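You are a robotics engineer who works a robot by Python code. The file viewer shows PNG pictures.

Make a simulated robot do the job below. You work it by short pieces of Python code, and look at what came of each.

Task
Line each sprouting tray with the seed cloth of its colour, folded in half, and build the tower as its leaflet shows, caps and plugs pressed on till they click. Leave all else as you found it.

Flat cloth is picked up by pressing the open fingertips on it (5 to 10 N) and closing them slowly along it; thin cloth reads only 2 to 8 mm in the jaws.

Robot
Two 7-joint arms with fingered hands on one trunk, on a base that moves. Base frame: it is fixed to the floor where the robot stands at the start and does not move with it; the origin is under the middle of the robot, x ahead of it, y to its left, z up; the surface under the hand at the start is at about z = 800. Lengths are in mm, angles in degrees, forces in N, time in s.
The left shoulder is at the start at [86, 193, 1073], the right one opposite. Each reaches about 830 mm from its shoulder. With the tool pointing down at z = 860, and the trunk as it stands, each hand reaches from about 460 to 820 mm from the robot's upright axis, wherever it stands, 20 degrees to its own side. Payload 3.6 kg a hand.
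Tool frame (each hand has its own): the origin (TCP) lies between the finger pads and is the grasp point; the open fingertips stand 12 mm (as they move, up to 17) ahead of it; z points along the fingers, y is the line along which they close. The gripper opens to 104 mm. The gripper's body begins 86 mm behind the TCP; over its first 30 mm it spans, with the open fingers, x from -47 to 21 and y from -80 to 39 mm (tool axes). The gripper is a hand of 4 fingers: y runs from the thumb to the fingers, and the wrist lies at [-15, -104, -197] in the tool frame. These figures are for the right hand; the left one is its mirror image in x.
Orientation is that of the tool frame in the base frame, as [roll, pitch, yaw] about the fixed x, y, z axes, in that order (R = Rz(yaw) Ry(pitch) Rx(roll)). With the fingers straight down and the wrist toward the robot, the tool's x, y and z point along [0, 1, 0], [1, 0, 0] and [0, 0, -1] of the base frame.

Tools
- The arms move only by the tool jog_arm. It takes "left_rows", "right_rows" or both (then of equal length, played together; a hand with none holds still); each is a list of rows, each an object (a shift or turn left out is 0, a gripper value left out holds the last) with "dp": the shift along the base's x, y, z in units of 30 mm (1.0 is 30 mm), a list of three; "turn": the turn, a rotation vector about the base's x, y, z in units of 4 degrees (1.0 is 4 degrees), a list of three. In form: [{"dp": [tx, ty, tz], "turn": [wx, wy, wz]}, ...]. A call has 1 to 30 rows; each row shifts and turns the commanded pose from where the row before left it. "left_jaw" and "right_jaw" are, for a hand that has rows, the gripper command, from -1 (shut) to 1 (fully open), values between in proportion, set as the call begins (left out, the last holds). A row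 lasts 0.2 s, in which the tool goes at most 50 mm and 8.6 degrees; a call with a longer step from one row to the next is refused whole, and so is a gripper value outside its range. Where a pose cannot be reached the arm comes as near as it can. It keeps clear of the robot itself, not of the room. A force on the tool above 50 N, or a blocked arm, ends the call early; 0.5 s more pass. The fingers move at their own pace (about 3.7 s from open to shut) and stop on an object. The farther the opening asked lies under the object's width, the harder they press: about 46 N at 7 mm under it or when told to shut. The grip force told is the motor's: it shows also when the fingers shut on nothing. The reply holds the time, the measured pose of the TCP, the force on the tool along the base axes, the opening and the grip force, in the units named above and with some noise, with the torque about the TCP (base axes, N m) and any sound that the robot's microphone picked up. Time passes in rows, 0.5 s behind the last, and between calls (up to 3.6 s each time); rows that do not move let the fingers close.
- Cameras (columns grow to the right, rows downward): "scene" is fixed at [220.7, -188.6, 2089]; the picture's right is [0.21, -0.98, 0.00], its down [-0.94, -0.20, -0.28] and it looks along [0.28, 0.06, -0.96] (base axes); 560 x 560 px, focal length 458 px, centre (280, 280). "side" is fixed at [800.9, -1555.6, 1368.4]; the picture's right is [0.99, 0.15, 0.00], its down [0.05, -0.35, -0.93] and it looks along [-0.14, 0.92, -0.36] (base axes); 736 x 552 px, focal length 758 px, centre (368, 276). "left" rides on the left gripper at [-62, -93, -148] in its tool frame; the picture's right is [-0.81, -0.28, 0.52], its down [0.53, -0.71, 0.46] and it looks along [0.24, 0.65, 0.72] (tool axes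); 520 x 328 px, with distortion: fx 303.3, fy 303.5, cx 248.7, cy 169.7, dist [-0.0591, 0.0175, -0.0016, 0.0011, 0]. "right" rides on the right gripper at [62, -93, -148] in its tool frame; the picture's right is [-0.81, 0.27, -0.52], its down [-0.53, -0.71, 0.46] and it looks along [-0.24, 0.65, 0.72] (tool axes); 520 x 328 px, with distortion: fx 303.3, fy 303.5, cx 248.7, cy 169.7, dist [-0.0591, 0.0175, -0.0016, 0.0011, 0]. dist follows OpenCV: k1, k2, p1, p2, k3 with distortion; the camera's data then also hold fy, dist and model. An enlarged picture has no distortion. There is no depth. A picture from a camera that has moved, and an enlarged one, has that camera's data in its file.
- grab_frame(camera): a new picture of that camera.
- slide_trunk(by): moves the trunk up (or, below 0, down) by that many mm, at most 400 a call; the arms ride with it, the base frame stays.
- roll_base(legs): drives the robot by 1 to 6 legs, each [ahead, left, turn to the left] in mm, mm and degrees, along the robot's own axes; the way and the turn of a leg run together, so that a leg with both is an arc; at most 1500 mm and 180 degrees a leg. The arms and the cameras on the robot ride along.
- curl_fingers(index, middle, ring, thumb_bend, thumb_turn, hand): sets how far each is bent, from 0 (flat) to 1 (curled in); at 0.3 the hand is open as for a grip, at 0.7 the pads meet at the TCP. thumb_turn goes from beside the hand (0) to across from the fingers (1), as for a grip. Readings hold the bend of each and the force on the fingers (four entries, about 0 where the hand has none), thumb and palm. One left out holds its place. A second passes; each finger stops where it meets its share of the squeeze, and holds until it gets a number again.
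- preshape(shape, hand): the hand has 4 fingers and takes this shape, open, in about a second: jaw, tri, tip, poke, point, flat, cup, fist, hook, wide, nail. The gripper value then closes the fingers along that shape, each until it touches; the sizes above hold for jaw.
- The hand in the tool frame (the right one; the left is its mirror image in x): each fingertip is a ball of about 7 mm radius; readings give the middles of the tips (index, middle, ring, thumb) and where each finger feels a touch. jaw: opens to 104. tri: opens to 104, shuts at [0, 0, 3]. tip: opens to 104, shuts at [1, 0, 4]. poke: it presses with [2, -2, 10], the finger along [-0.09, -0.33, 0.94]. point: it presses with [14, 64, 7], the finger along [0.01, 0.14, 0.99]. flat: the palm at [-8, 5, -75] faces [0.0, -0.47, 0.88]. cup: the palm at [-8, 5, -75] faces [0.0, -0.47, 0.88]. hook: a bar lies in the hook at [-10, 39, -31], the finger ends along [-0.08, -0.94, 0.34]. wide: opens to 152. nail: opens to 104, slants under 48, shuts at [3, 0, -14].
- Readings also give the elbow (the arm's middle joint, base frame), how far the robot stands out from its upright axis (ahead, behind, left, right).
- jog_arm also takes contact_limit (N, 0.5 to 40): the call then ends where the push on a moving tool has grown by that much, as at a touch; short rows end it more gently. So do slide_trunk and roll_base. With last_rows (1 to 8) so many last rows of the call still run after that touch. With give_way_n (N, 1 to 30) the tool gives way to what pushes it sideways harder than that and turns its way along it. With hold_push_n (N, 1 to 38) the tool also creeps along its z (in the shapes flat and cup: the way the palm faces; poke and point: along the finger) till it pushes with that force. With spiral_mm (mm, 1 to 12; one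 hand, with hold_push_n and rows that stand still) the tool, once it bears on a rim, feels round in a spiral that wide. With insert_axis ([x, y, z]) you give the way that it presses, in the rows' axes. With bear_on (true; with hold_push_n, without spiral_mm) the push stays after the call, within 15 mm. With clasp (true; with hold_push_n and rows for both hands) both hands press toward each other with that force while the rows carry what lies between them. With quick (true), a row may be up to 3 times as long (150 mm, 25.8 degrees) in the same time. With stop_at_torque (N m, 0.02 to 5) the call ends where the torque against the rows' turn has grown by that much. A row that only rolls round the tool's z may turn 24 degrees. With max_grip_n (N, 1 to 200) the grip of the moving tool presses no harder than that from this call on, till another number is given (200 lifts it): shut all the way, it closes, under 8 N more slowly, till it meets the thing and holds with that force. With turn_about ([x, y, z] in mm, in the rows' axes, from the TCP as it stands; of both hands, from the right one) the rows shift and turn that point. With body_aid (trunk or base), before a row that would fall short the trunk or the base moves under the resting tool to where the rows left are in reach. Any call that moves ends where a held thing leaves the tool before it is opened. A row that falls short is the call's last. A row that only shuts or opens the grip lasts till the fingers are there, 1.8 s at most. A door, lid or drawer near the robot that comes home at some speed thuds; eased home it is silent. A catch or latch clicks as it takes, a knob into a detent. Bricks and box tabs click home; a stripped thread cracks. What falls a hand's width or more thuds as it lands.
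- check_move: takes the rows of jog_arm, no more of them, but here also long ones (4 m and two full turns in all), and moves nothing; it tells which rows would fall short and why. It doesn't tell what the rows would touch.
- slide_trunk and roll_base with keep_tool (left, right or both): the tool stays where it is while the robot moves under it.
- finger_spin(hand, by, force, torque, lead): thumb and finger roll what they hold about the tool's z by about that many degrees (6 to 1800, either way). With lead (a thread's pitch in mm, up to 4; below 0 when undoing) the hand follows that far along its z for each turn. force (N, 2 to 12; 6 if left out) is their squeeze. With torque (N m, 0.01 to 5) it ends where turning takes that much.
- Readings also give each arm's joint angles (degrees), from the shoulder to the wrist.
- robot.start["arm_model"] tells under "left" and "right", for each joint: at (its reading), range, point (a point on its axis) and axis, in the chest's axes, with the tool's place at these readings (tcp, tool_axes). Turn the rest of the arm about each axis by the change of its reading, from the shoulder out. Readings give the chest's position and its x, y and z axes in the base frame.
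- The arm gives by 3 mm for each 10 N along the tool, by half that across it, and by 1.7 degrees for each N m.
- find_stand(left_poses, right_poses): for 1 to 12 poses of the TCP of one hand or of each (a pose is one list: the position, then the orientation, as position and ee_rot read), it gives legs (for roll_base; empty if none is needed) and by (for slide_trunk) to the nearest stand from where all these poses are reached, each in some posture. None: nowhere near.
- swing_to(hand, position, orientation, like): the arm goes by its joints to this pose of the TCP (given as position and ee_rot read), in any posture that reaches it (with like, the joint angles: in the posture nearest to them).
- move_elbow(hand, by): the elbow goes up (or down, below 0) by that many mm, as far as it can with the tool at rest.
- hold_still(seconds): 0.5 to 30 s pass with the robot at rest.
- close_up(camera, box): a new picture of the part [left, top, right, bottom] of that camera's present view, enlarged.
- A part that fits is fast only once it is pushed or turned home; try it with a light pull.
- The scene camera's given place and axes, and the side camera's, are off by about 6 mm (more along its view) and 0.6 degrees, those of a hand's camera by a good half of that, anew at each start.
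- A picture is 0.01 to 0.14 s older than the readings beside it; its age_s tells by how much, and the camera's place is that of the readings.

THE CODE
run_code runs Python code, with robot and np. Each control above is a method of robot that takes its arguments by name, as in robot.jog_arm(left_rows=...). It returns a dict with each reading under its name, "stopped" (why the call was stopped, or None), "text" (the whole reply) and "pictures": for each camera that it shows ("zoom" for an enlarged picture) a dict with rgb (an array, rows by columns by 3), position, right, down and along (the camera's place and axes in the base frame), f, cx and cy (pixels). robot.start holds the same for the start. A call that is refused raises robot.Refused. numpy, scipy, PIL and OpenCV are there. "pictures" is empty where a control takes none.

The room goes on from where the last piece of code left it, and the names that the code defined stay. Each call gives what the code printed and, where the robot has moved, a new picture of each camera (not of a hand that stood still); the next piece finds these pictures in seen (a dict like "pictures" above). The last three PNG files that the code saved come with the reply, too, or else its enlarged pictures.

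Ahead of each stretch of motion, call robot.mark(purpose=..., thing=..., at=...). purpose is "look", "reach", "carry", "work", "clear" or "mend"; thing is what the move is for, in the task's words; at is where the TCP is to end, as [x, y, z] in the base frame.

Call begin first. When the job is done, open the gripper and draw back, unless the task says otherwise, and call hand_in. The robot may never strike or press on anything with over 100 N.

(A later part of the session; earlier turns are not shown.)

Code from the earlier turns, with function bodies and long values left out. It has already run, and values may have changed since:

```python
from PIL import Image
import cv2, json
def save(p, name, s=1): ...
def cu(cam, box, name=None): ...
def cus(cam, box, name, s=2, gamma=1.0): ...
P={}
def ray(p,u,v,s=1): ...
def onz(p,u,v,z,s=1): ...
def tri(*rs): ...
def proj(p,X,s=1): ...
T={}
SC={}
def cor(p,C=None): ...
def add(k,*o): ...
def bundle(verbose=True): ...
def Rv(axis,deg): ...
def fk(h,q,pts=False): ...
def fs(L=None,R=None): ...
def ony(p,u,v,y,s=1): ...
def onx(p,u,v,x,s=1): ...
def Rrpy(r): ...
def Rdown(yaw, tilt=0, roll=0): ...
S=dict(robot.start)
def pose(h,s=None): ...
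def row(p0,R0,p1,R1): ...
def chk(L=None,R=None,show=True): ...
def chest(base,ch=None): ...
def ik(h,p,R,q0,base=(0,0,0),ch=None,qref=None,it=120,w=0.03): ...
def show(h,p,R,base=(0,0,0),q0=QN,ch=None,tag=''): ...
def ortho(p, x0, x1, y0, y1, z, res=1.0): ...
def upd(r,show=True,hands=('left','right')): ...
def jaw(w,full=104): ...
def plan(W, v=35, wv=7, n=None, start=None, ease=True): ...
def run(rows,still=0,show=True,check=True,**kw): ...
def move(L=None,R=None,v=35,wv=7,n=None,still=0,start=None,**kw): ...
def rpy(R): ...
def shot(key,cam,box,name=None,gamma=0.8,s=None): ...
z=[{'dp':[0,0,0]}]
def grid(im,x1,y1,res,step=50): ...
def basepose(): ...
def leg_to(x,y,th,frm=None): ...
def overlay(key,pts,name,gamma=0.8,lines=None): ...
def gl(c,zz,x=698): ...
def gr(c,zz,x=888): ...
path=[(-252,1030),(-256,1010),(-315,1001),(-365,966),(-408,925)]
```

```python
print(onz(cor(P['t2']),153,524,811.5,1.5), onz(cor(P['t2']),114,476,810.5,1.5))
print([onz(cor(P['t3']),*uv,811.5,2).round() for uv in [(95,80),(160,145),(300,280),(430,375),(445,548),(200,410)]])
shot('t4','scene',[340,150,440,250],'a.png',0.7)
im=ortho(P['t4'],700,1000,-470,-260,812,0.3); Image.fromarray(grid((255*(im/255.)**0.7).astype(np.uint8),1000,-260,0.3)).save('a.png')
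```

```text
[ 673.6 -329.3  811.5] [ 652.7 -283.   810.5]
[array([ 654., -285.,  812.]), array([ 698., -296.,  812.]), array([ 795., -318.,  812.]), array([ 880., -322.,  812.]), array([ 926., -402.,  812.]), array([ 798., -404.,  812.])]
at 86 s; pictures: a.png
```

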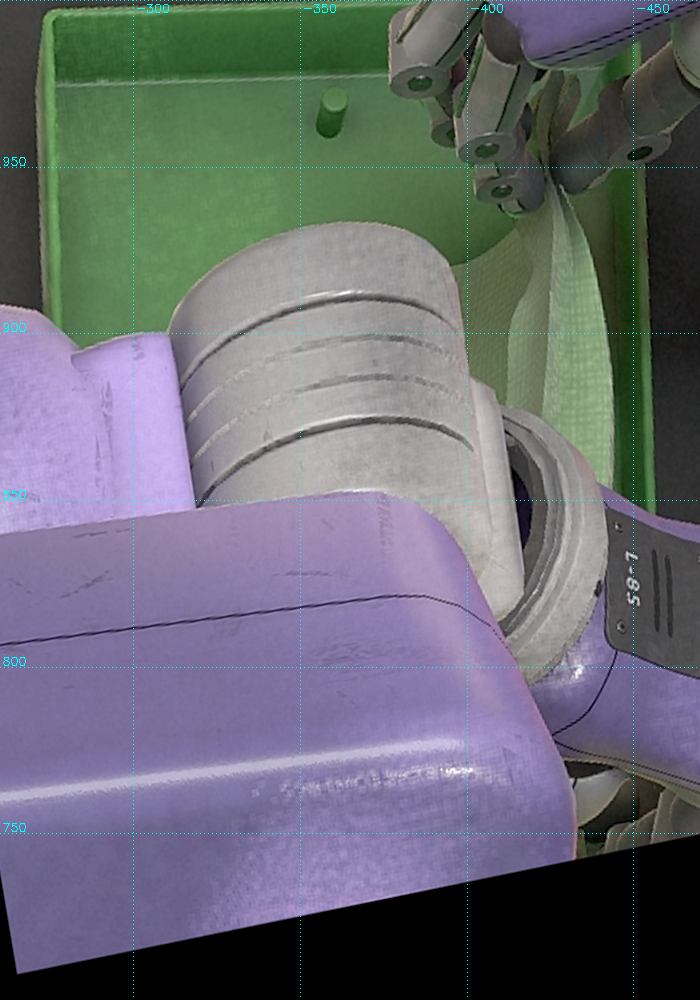

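```python
path=[(-365,968),(-330,998),(-291,1003),(-341,966),(-384,925),(-412,895)]
robot.mark(purpose='mend',thing='green seed cloth',at=[888,-415,895])
r=move(L=[gl(*a) for a in path],R=[gr(*a) for a in path],v=11)
shot('t','left',[0,0,520,328],'a.png',0.7); shot('t2','side',[370,250,610,390],'b.png');shot('t3','right',[0,0,520,328],'c.png',0.7)
```

```text
left [ 697.5 -425.1  894.6] [179.6   0.    1.9] F [ 0.1 -0.2  0. ] T [0.03, -0.03, 0.0] w 0.0 g 18.1 ff [0.0, 0.0, 0.1, 0.0, 0.0, 0.0] q [110, 4, -72, 97, 82, -71, -8] elb [636.0, -52.0, 1006.0]
right [ 888.4 -414.3  894.4] [ 179.8    0.1 -178.1] F [-0.2 -0.2  0.1] T [0.02, 0.0, 0.0] w 12.2 g 18.2 ff [0.0, 0.0, 0.0, 0.0, 0.0, 0.0] q [102, 40, -45, 71, 96, -93, -58] elb [651.0, -620.0, 999.0]
t 93.6 base [272.9, -291.0, 8.1] chest [343.0, -281.2, 1085.4] stopped None
  >> left joints allow a turn about the tool's z of [80.0, -120.0]
  >> right joints allow a turn about the tool's z of [240.0, -50.0]
at 94 s; pictures: scene, right, left, side, a.png, b.png, c.png
```

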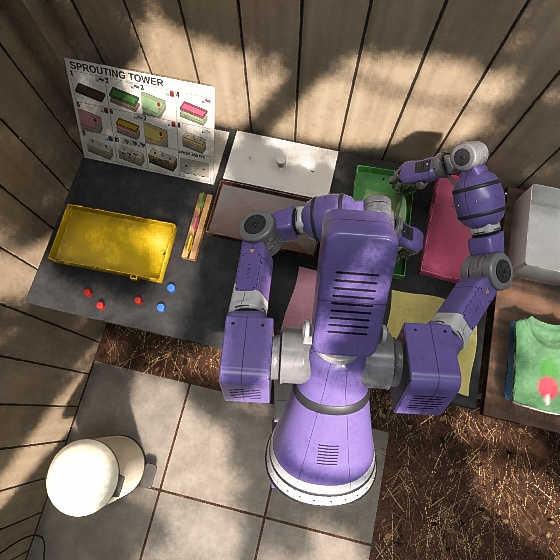

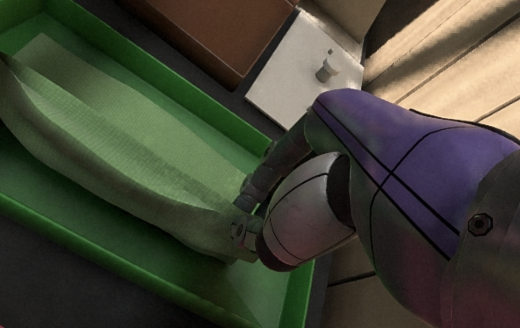

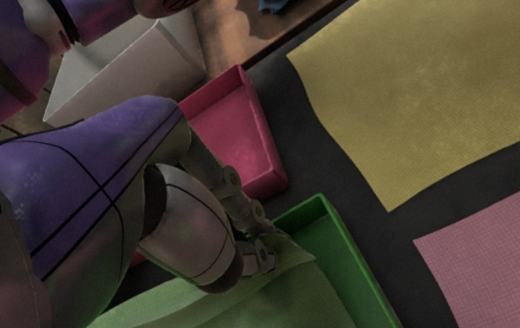

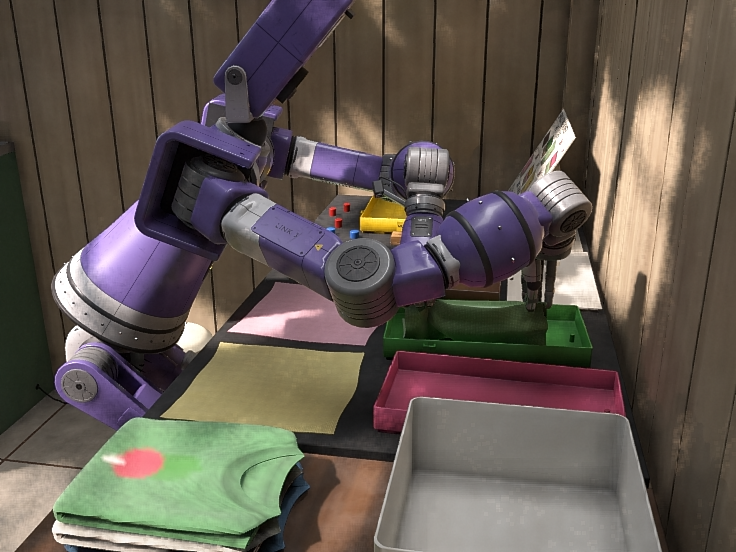

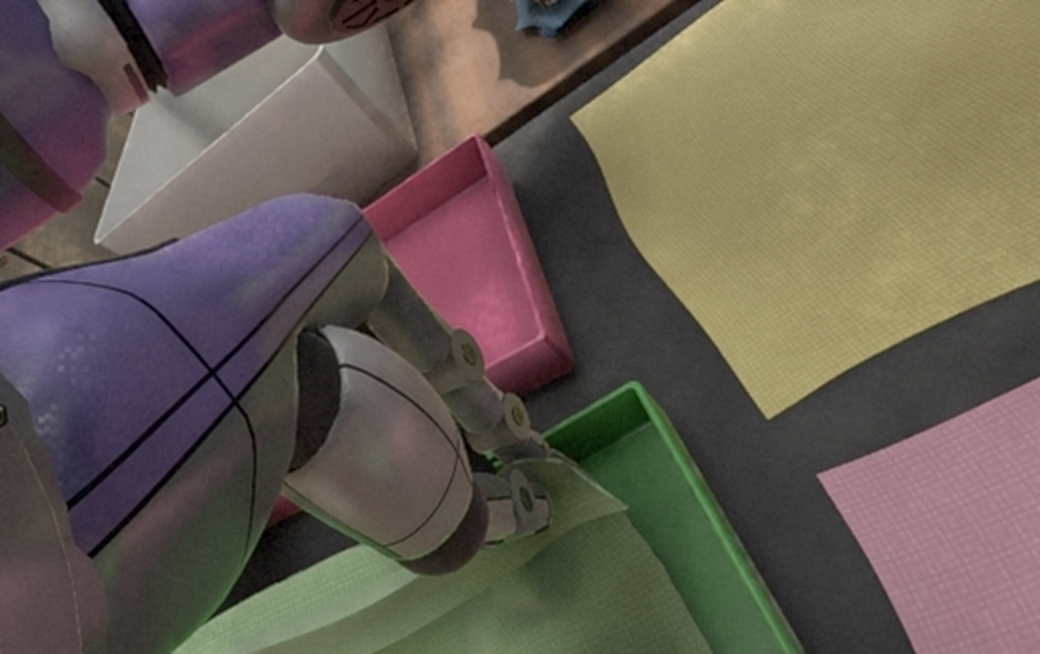

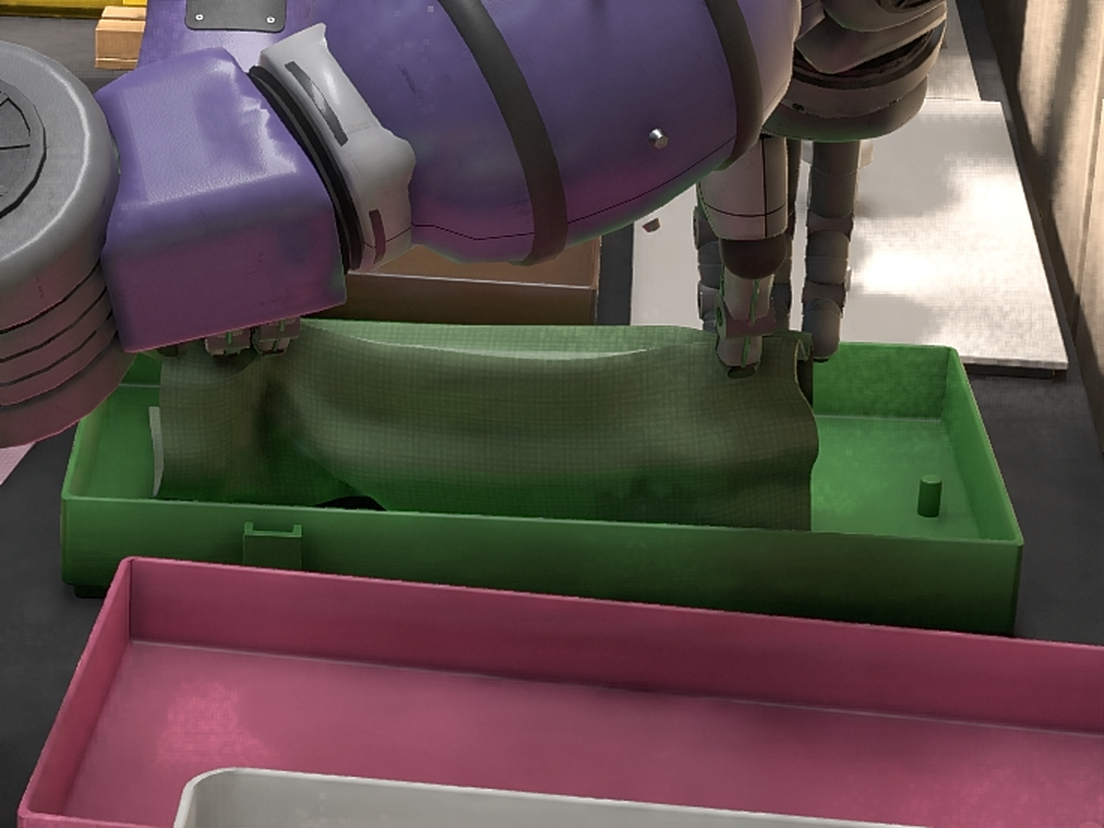

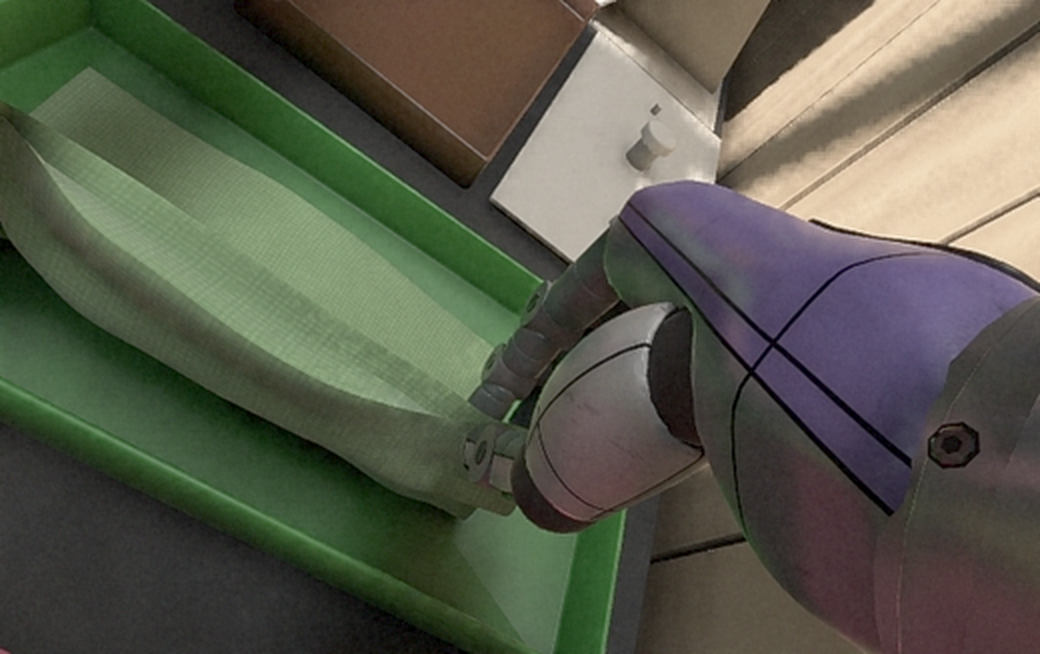

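```python
print(onz(cor(P['t2']),149,407,811.5,1.5))
print([onz(cor(P['t3']),*uv,811.5,2).round() for uv in [(90,66),(190,130),(300,195),(400,270),(495,350)]])
path=[(-422,875),(-412,858),(-392,845),(-378,840)]
robot.mark(purpose='work',thing='green seed cloth',at=[888,-381,840])
r=move(L=[gl(*a) for a in path],R=[gr(*a) for a in path],v=9)
shot('t','left',[100,80,520,328],'a.png',0.6); shot('t2','side',[370,270,610,390],'b.png',0.7);shot('t3','right',[0,0,420,328],'c.png',0.6)
```

```text
[ 669.4 -305.7  811.5]
[array([ 669., -307.,  812.]), array([ 717., -305.,  812.]), array([ 773., -298.,  812.]), array([ 835., -301.,  812.]), array([ 900., -309.,  812.])]
left [ 698.3 -392.   840.9] [-179.9    0.     2.5] F [0.2 0.  0.1] T [0.0, 0.0, -0.01] w 0.0 g 18.1 ff [0.0, 0.1, 0.0, 0.1, 0.0, 0.1] q [105, 10, -75, 101, 79, -68, -10] elb [622.0, -18.0, 977.0]
right [ 887.9 -381.2  840.1] [ 179.9    0.1 -178.1] F [-0.1  0.   0.2] T [-0.01, -0.01, 0.0] w 12.2 g 18.3 ff [0.0, 0.1, 0.0, 0.0, 0.1, 0.0] q [98, 38, -48, 72, 94, -86, -58] elb [651.0, -607.0, 975.0]
t 96.2 base [273.0, -291.0, 8.1] chest [343.3, -281.1, 1083.9] stopped None
  >> left joints allow a turn about the tool's z of [100.0, -140.0]
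  >> right joints allow a turn about the tool's z of [120.0, -50.0]
at 96 s; pictures: scene, right, left, side, a.png, b.png, c.png
```

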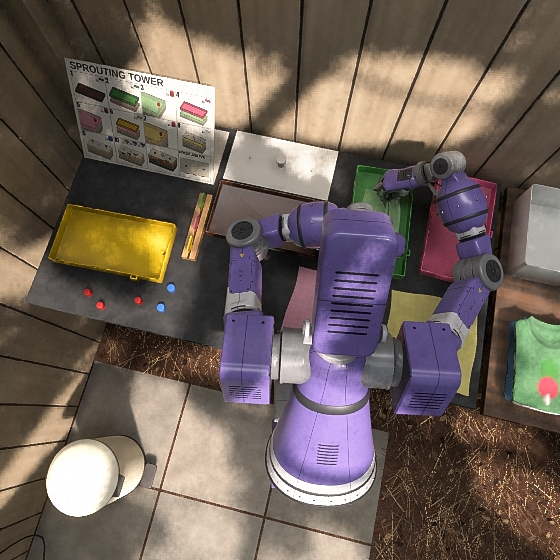

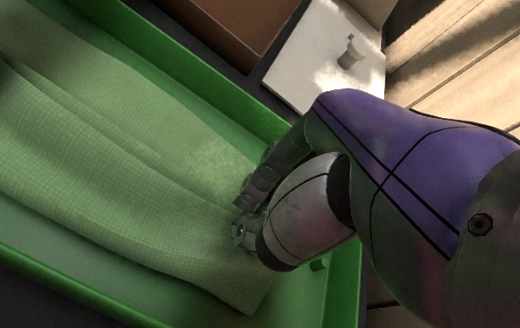

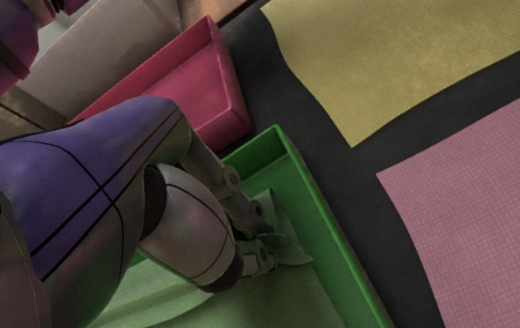

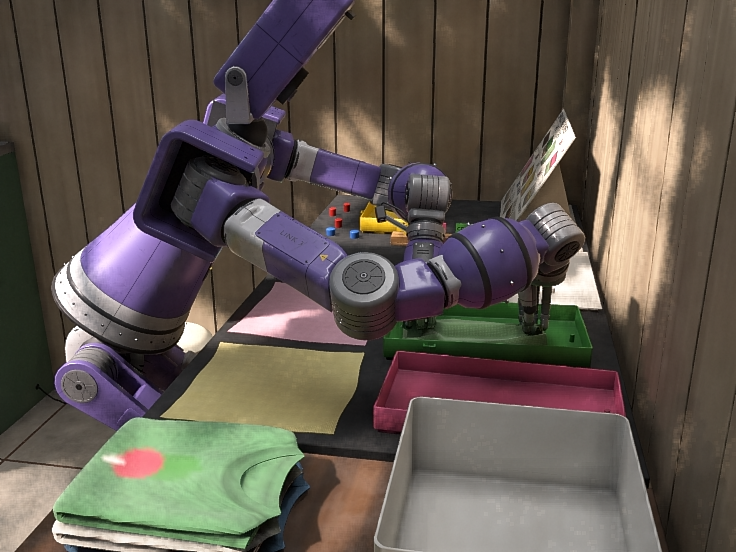

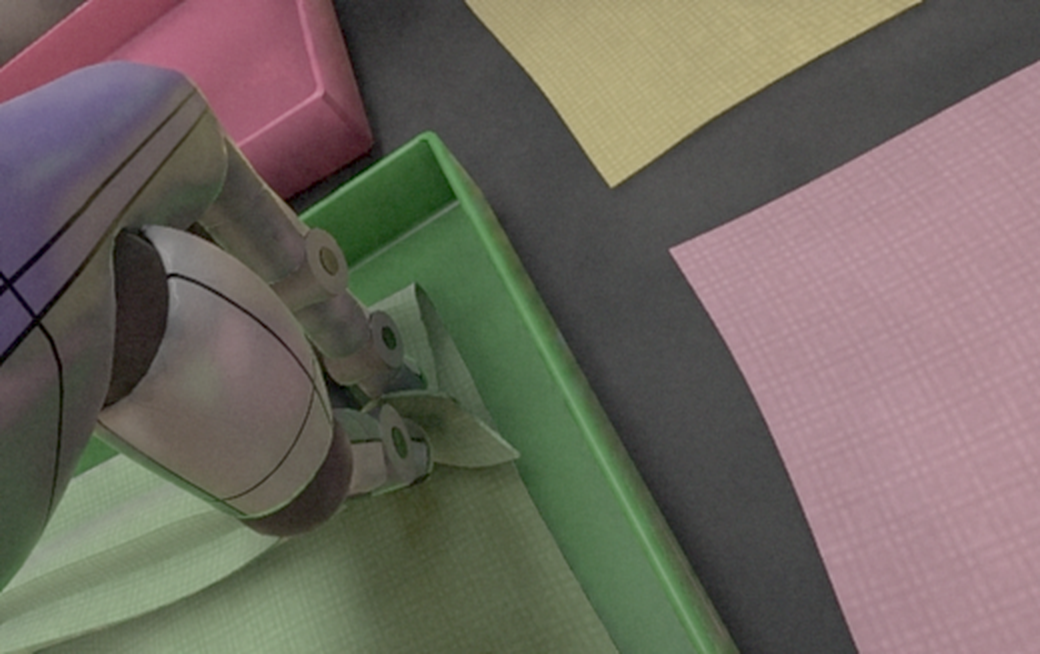

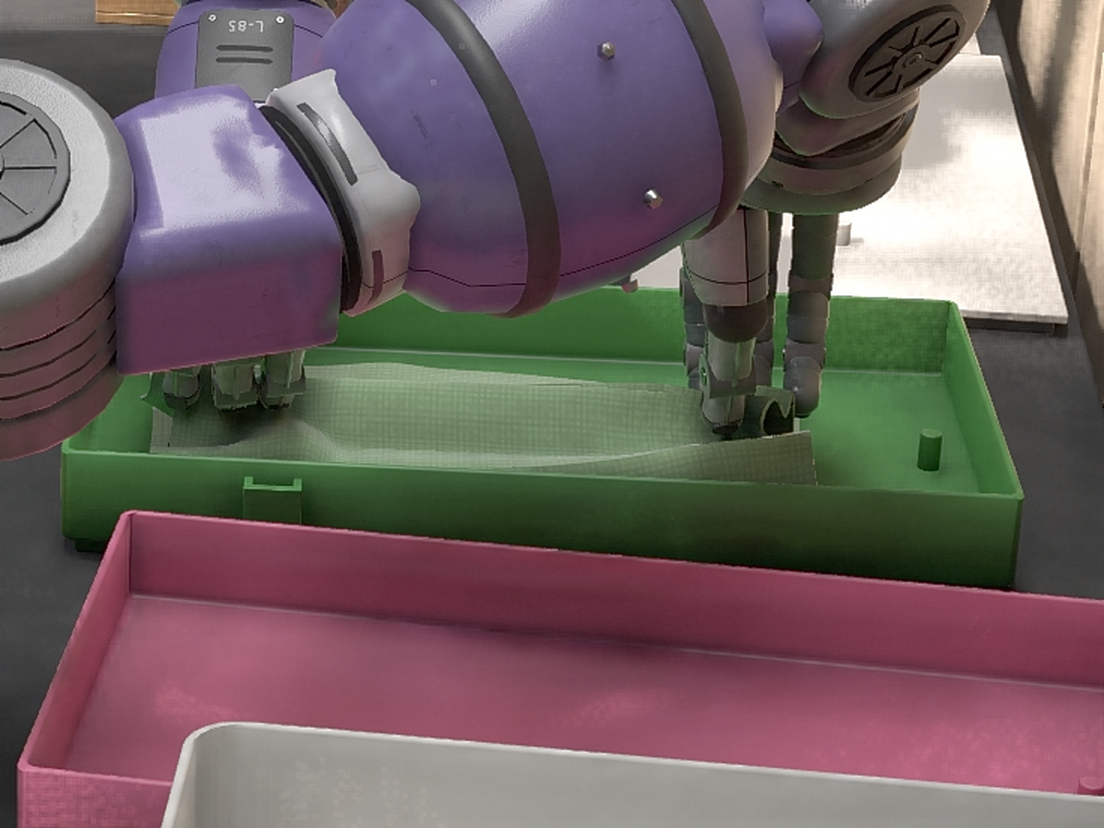

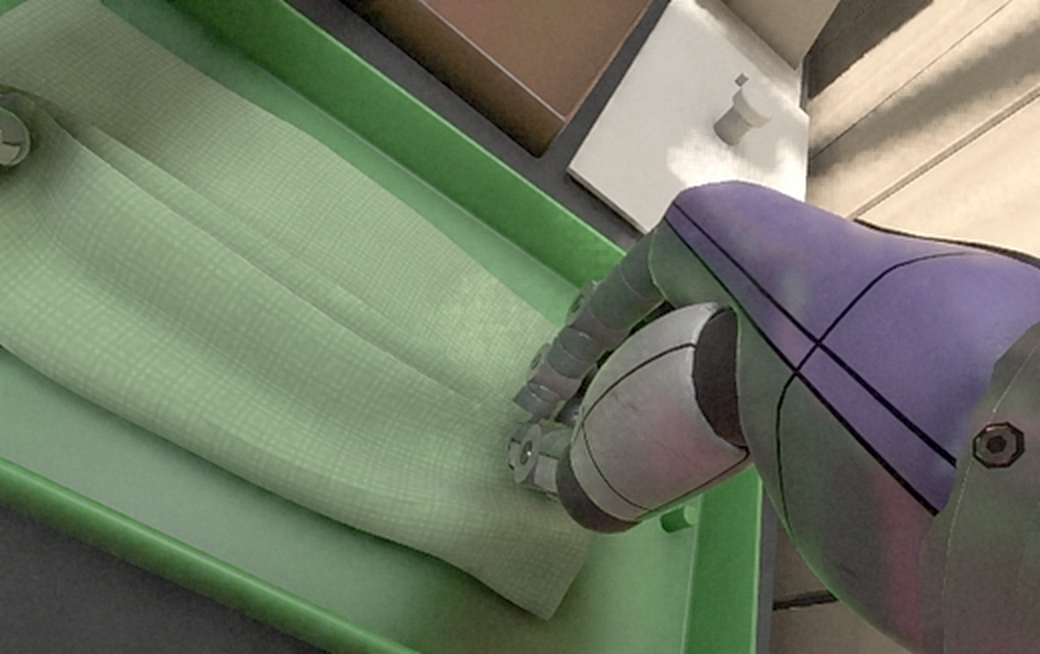

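```python
for zz in (815,822,830): print(zz,onz(cor(P['t']),415,285,zz,2).round(),[onz(cor(P['t3']),*uv,zz,2).round() for uv in [(0,345),(150,440),(330,520),(460,570),(547,618)]])
print('corner',tri(ray(cor(P['t']),519,457,2),ray(cor(P['t2']),140,400,1.5)))
print('fold far',tri(ray(cor(P['t3']),547,618,2),ray(cor(P['t2']),810,433,1.5)))
print([onz(cor(P['t3']),*uv,811.5,2).round() for uv in [(110,10),(320,140),(550,325)]])
```

```text
815 [ 687. -429.  815.] [array([ 754., -425.,  815.]), array([ 795., -427.,  815.]), array([ 845., -423.,  815.]), array([ 886., -417.,  815.]), array([ 919., -417.,  815.])]
822 [ 685. -424.  822.] [array([ 757., -427.,  822.]), array([ 796., -429.,  822.]), array([ 844., -425.,  822.]), array([ 884., -420.,  822.]), array([ 916., -420.,  822.])]
830 [ 683. -418.  830.] [array([ 761., -429.,  830.]), array([ 798., -432.,  830.]), array([ 844., -428.,  830.]), array([ 881., -423.,  830.]), array([ 912., -422.,  830.])]
corner (array([ 674.1, -364.8,  822. ]), array([1.7, 1.7]))
fold far (array([ 907.7, -427.2,  849.9]), array([6., 6.]))
[array([ 685., -307.,  812.]), array([ 764., -298.,  812.]), array([ 883., -308.,  812.])]
at 96 s; pictures: none, as the robot has not moved
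```

```python
robot.mark(purpose='clear',thing='green seed cloth',at=[888,-365,890])
rows=[{'dp':[0,1.2/30,0.3/30]}]*9
r=upd(robot.jog_arm(left_rows=rows,right_rows=rows,left_jaw=jaw(48),right_jaw=jaw(48)),show=False)
r=move(L=[([698,-378,900],Rdown(2))],R=[([880,-372,900],Rdown(182))],v=15)
shot('t','left',[100,80,520,328],'a.png',0.6); shot('t2','side',[370,270,610,390],'b.png',0.7);shot('t3','right',[0,0,420,328],'c.png',0.6)
```

```text
left [ 698.1 -377.7  900.6] [-179.8   -0.4    2. ] F [ 0.  -0.1  0.2] T [0.03, 0.0, 0.0] w 47.0 g 0.0 ff [0.1, 0.1, 0.1, 0.1, 0.0, 0.1] q [110, 11, -70, 103, 85, -73, -9] elb [629.0, -11.0, 1007.0]
right [ 880.7 -371.8  900.8] [ 179.8    0.1 -178.1] F [ 0.  -0.2  0. ] T [0.04, -0.01, -0.01] w 47.0 g 0.2 ff [0.0, 0.0, 0.0, 0.1, 0.0, 0.1] q [103, 37, -47, 75, 95, -91, -52] elb [659.0, -605.0, 998.0]
t 100.1 base [273.0, -291.0, 8.1] chest [343.3, -281.1, 1083.9] stopped None
  >> left joints allow a turn about the tool's z of [100.0, -150.0]
  >> right joints allow a turn about the tool's z of [230.0, -50.0]
at 100 s; pictures: scene, right, left, side, a.png, b.png, c.png
```

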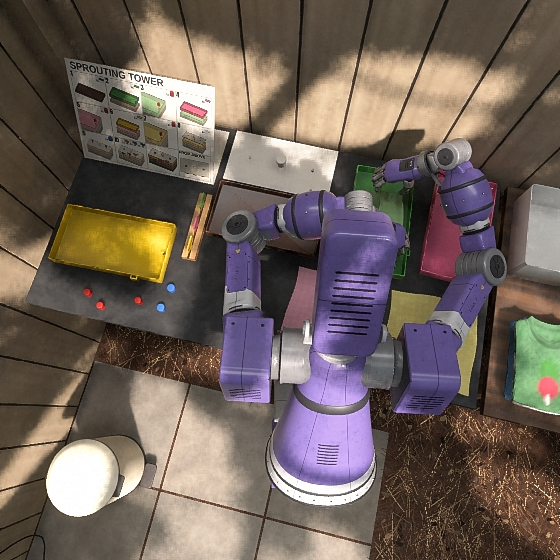

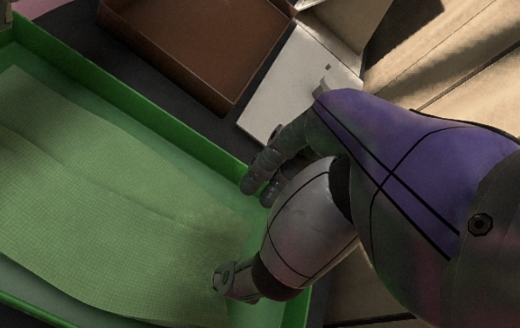

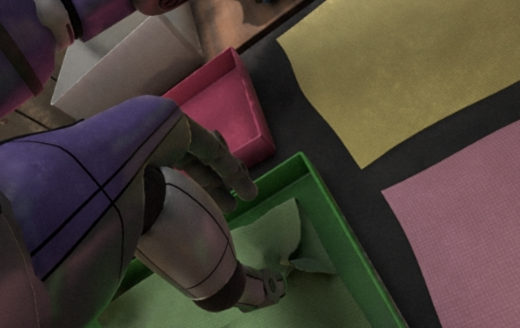

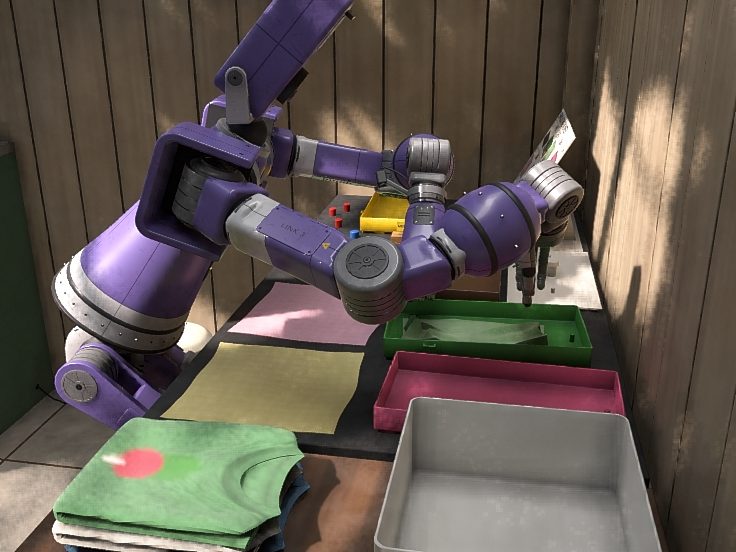

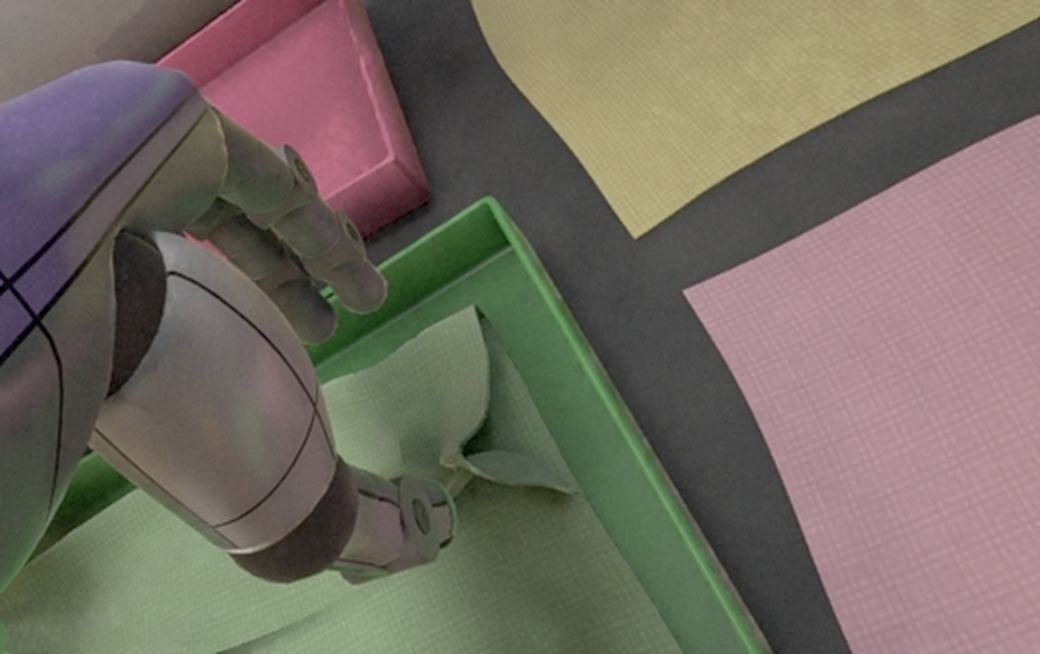

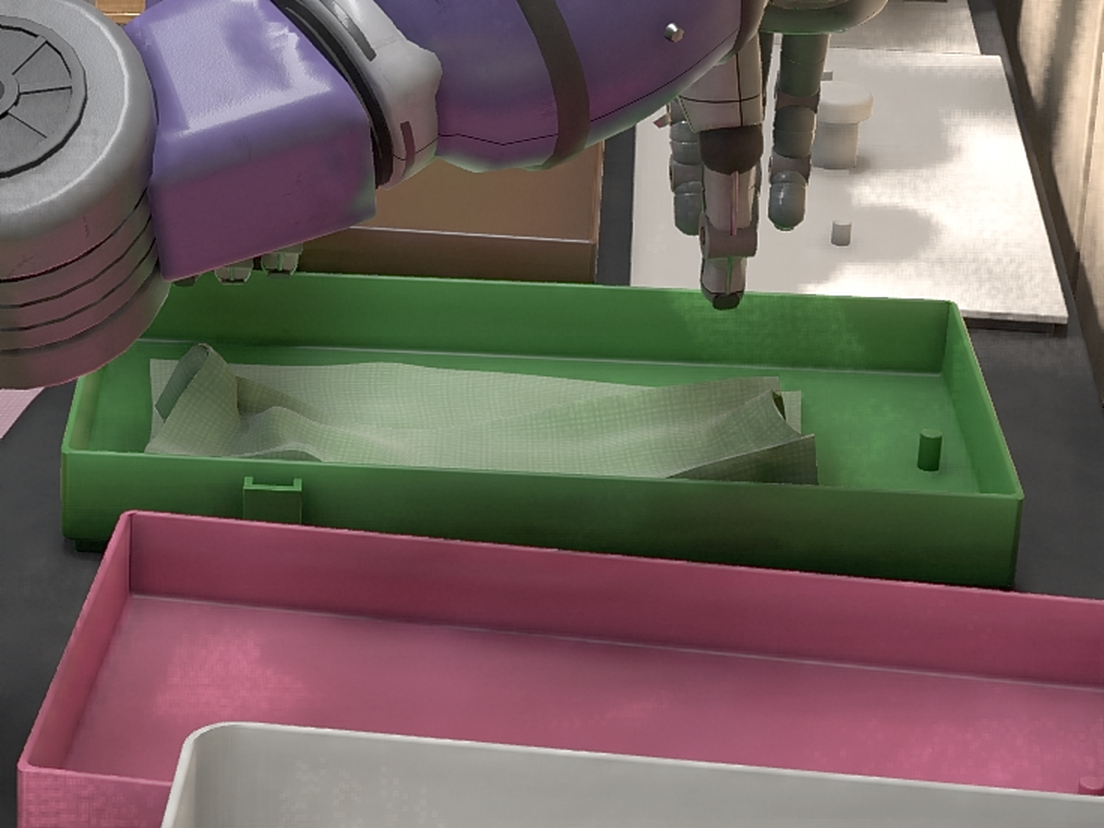

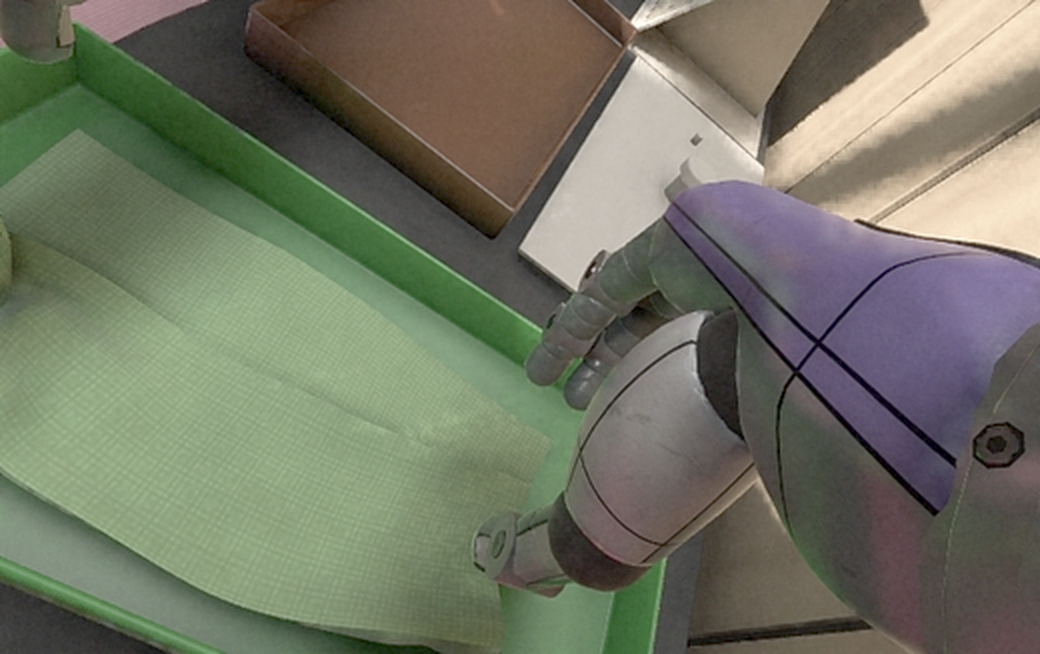

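```python
shot('t','left',[230,170,360,300],'a.png',0.5); shot('t2','side',[395,300,465,352],'b.png',0.55); shot('t5','side',[495,305,565,357],'c.png',0.55)
shot('t6','right',[0,0,520,328])
shot('t7','scene',[345,155,425,235])
print([onz(cor(P['t3']),*uv,813,2).round() for uv in [(78,128),(550,440),(530,482),(420,440),(250,368),(130,295),(30,232)]])
print([onz(cor(P['t3']),*uv,820,2).round() for uv in [(0,470),(230,597),(440,650)]])
```

```text
[array([ 670., -307.,  813.]), array([ 918., -309.,  813.]), array([ 916., -335.,  813.]), array([ 860., -346.,  813.]), array([ 785., -359.,  813.]), array([ 734., -358.,  813.]), array([ 695., -357.,  813.])]
[array([ 751., -430.,  820.]), array([ 828., -433.,  820.]), array([ 903., -418.,  820.])]
at 100 s; pictures: a.png, b.png, c.png
```

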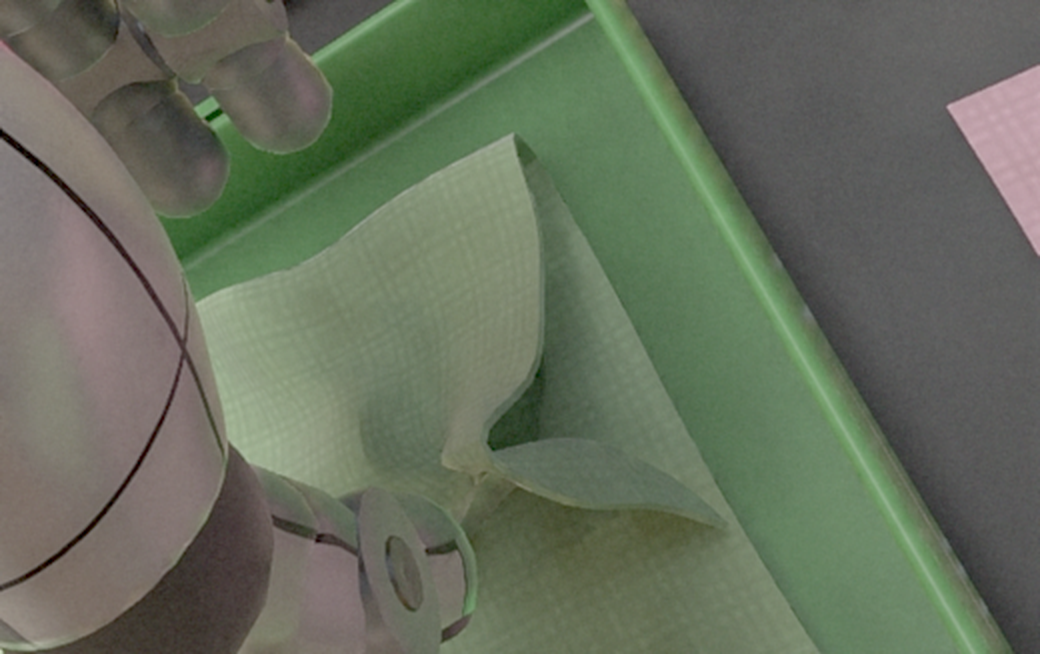

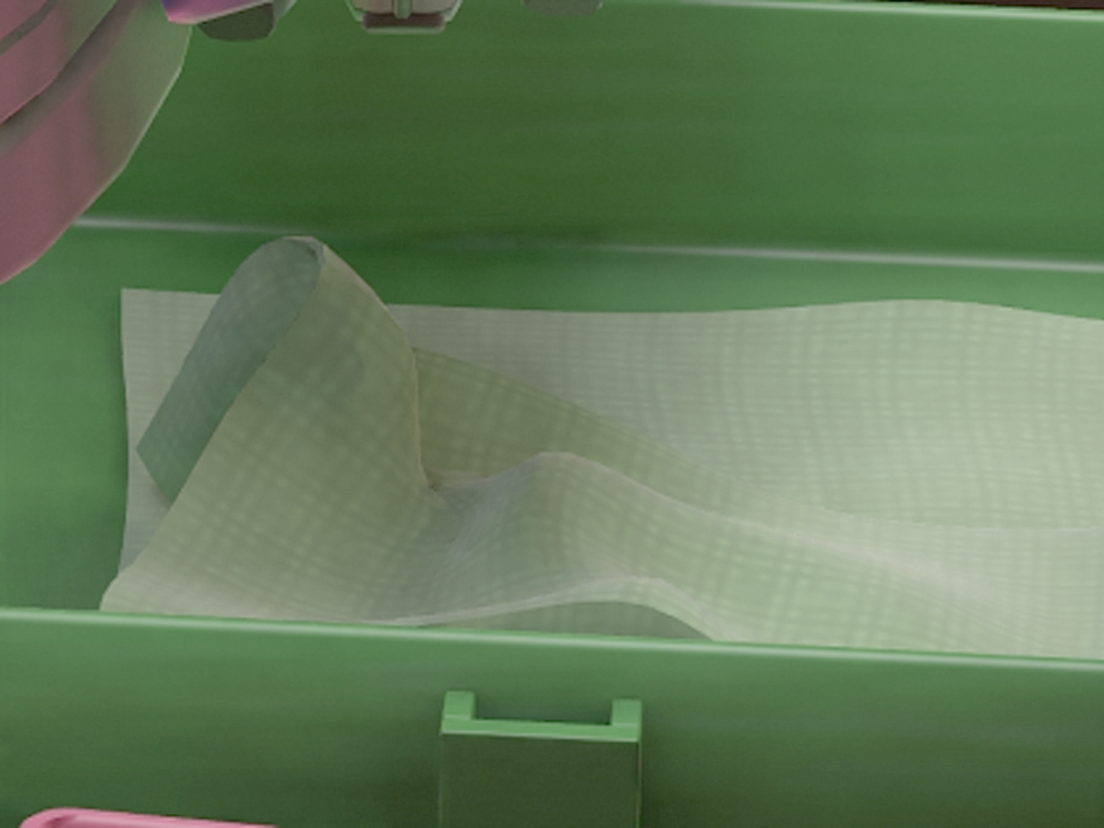

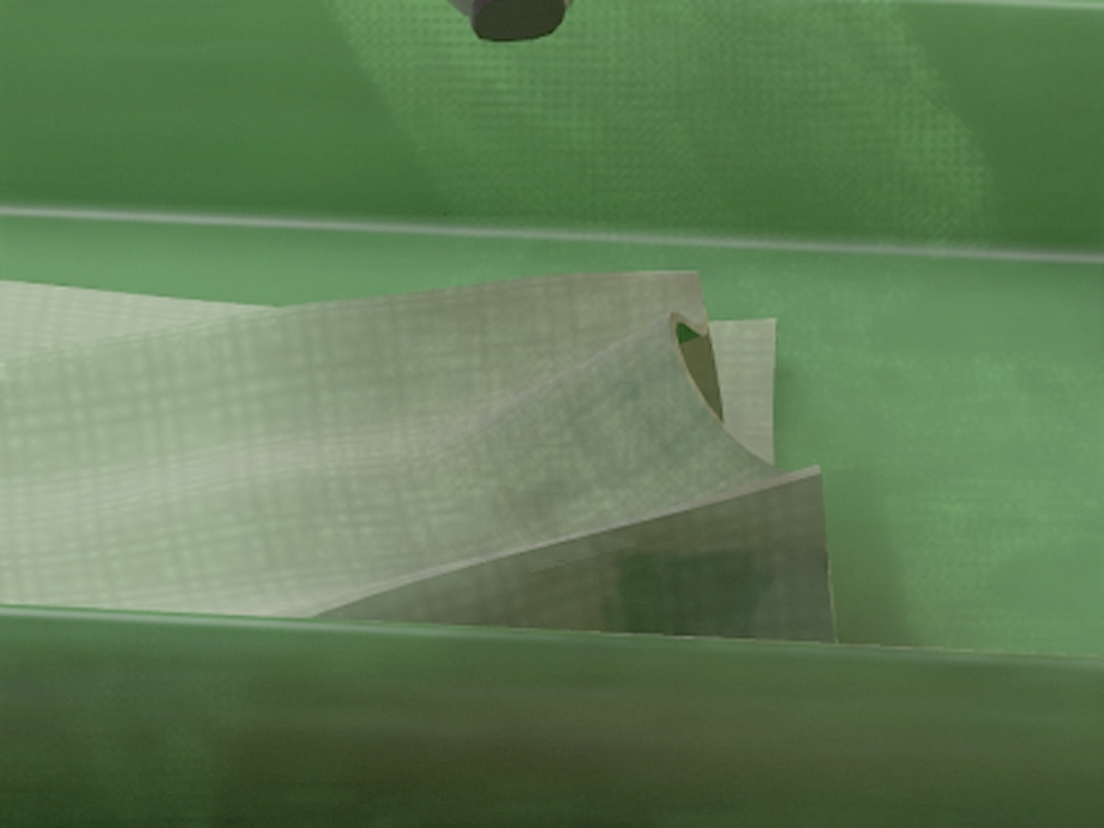

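```python
def tr(*o): return tri(*[ray(cor(P[a]),u,v,SC[a]) for a,u,v in o])
print('near corner',tr(('t',727,528),('t2',138,447)))
print('near crest',tr(('t',487,435),('t2',322,248)))
print('near fold',tr(('t',514,135),('t2',103,598)))
print('far corner',tr(('t3',530,482),('t5',697,271)))
print('far bottom corner',tr(('t3',550,440),('t5',776,319)))
for y in (-370,-385,-400,-420): print(y,ony(cor(P['t5']),675,314,y,1.5),ony(cor(P['t5']),820,467,y,1.5))
im=ortho(P['t6'],640,960,-470,-270,815,0.3); Image.fromarray(grid((255*(im/255.)**0.6).astype(np.uint8),960,-270,0.3)).save('a.png')
shot('t8','right',[130,170,290,328],'b.png',0.6)
save(P['t7'],'c.png',1.6)
```

```text
near corner (array([ 678.8, -355.7,  815.9]), array([1.5, 1.5]))
near crest (array([ 699.4, -372.1,  848.3]), array([0.8, 0.8]))
near fold (array([ 681.9, -425.3,  830.1]), array([0.7, 0.7]))
far corner (array([ 906.3, -349.5,  839.3]), array([1., 1.]))
far bottom corner (array([ 918.2, -310.8,  816.9]), array([1.5, 1.5]))
-370 [ 903.5 -370.   843.7] [ 919.9 -370.   827. ]
-385 [ 902.3 -385.   850.3] [ 918.4 -385.   833.8]
-400 [ 901.  -400.   856.9] [ 916.9 -400.   840.6]
-420 [ 899.3 -420.   865.8] [ 914.9 -420.   849.8]
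at 100 s; pictures: a.png, b.png, c.png
```

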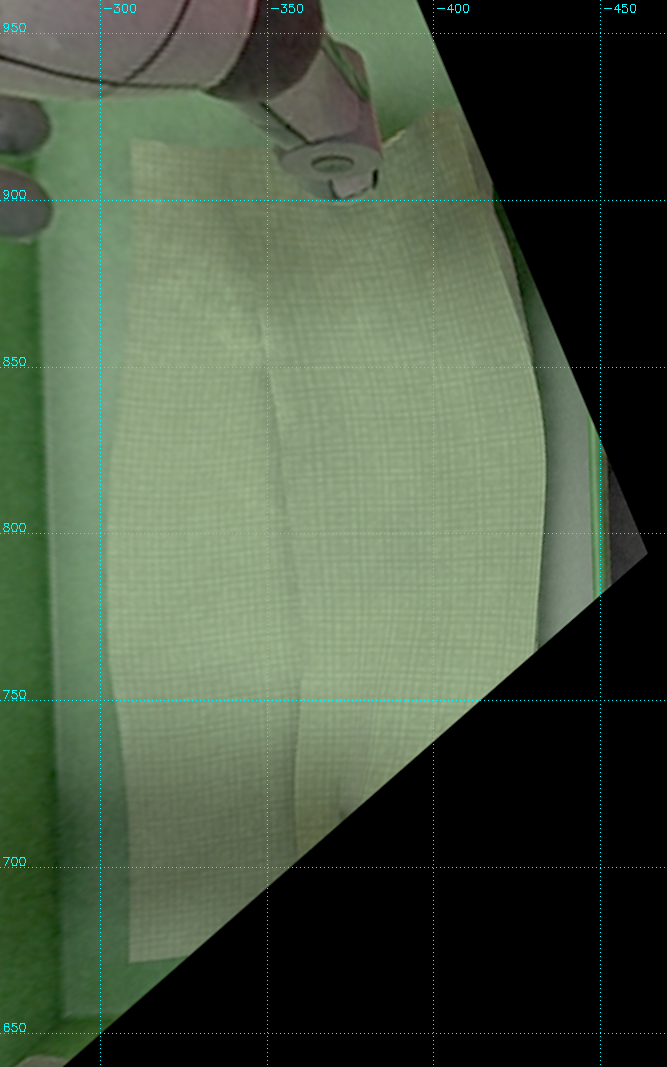

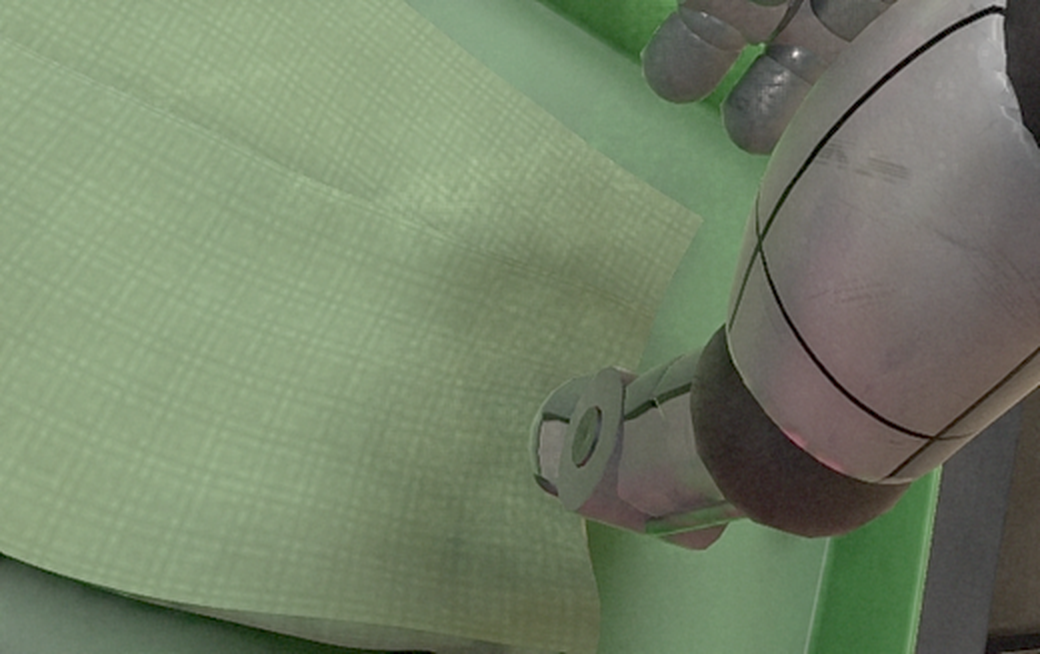

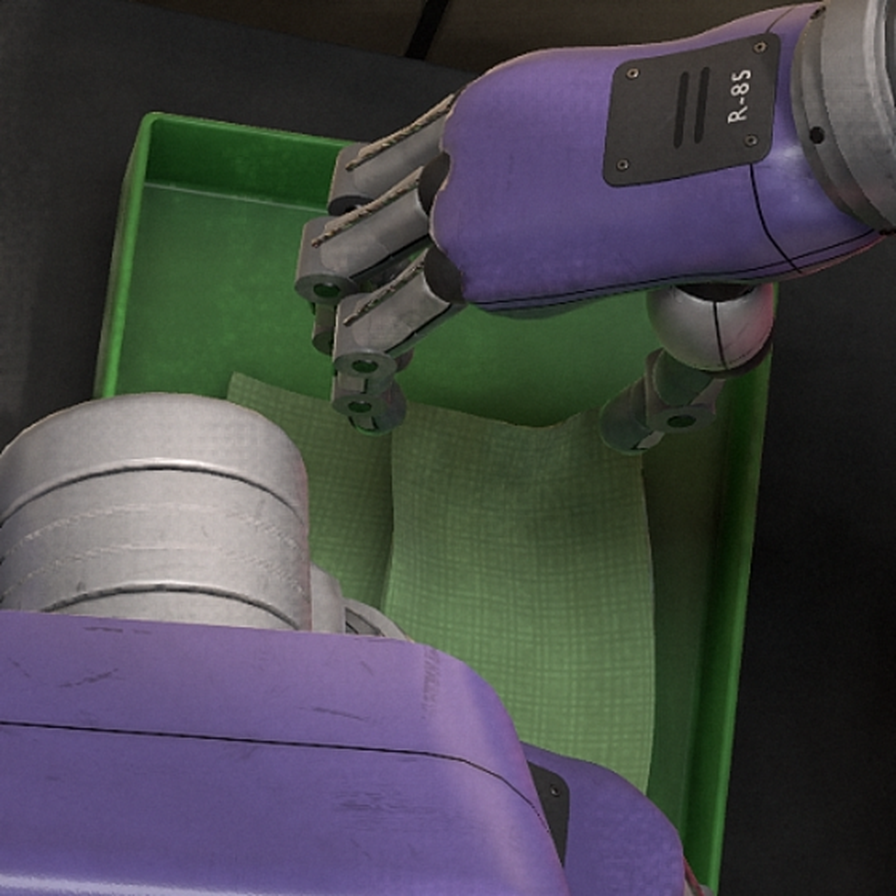

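```python
robot.mark(purpose='work',thing='green seed cloth',at=[893,-371,824])
r=move(R=[([892,-371,865],Rdown(182)),([893,-371,827],Rdown(182))],n=10,right_jaw=jaw(27),show=False)
r=upd(robot.jog_arm(right_rows=z*6,hold_push_n=4),hands=['right'])
shot('t2','side',[470,290,580,372],'b.png',0.6);shot('t3','right',[100,120,380,328],'c.png',0.6)
```

```text
right [ 892.7 -371.3  824.6] [-179.6   -0.2 -178.1] F [-0.5 -0.3  5.3] T [-0.1, -0.04, -0.01] w 25.9 g 0.1 ff [0.0, 0.0, 0.0, 0.1, 0.1, 0.0] q [97, 35, -49, 69, 92, -85, -59] elb [655.0, -595.0, 971.0]
t 104.1 base [272.9, -291.0, 8.1] chest [342.6, -281.1, 1085.3] stopped None
  >> left_mean force [-0.05, 0.01, 0.26]
  >> right_mean force [-0.07, -0.43, 2.94]
  >> right joints allow a turn about the tool's z of [80.0, -50.0]
at 104 s; pictures: scene, right, side, b.png, c.png
```

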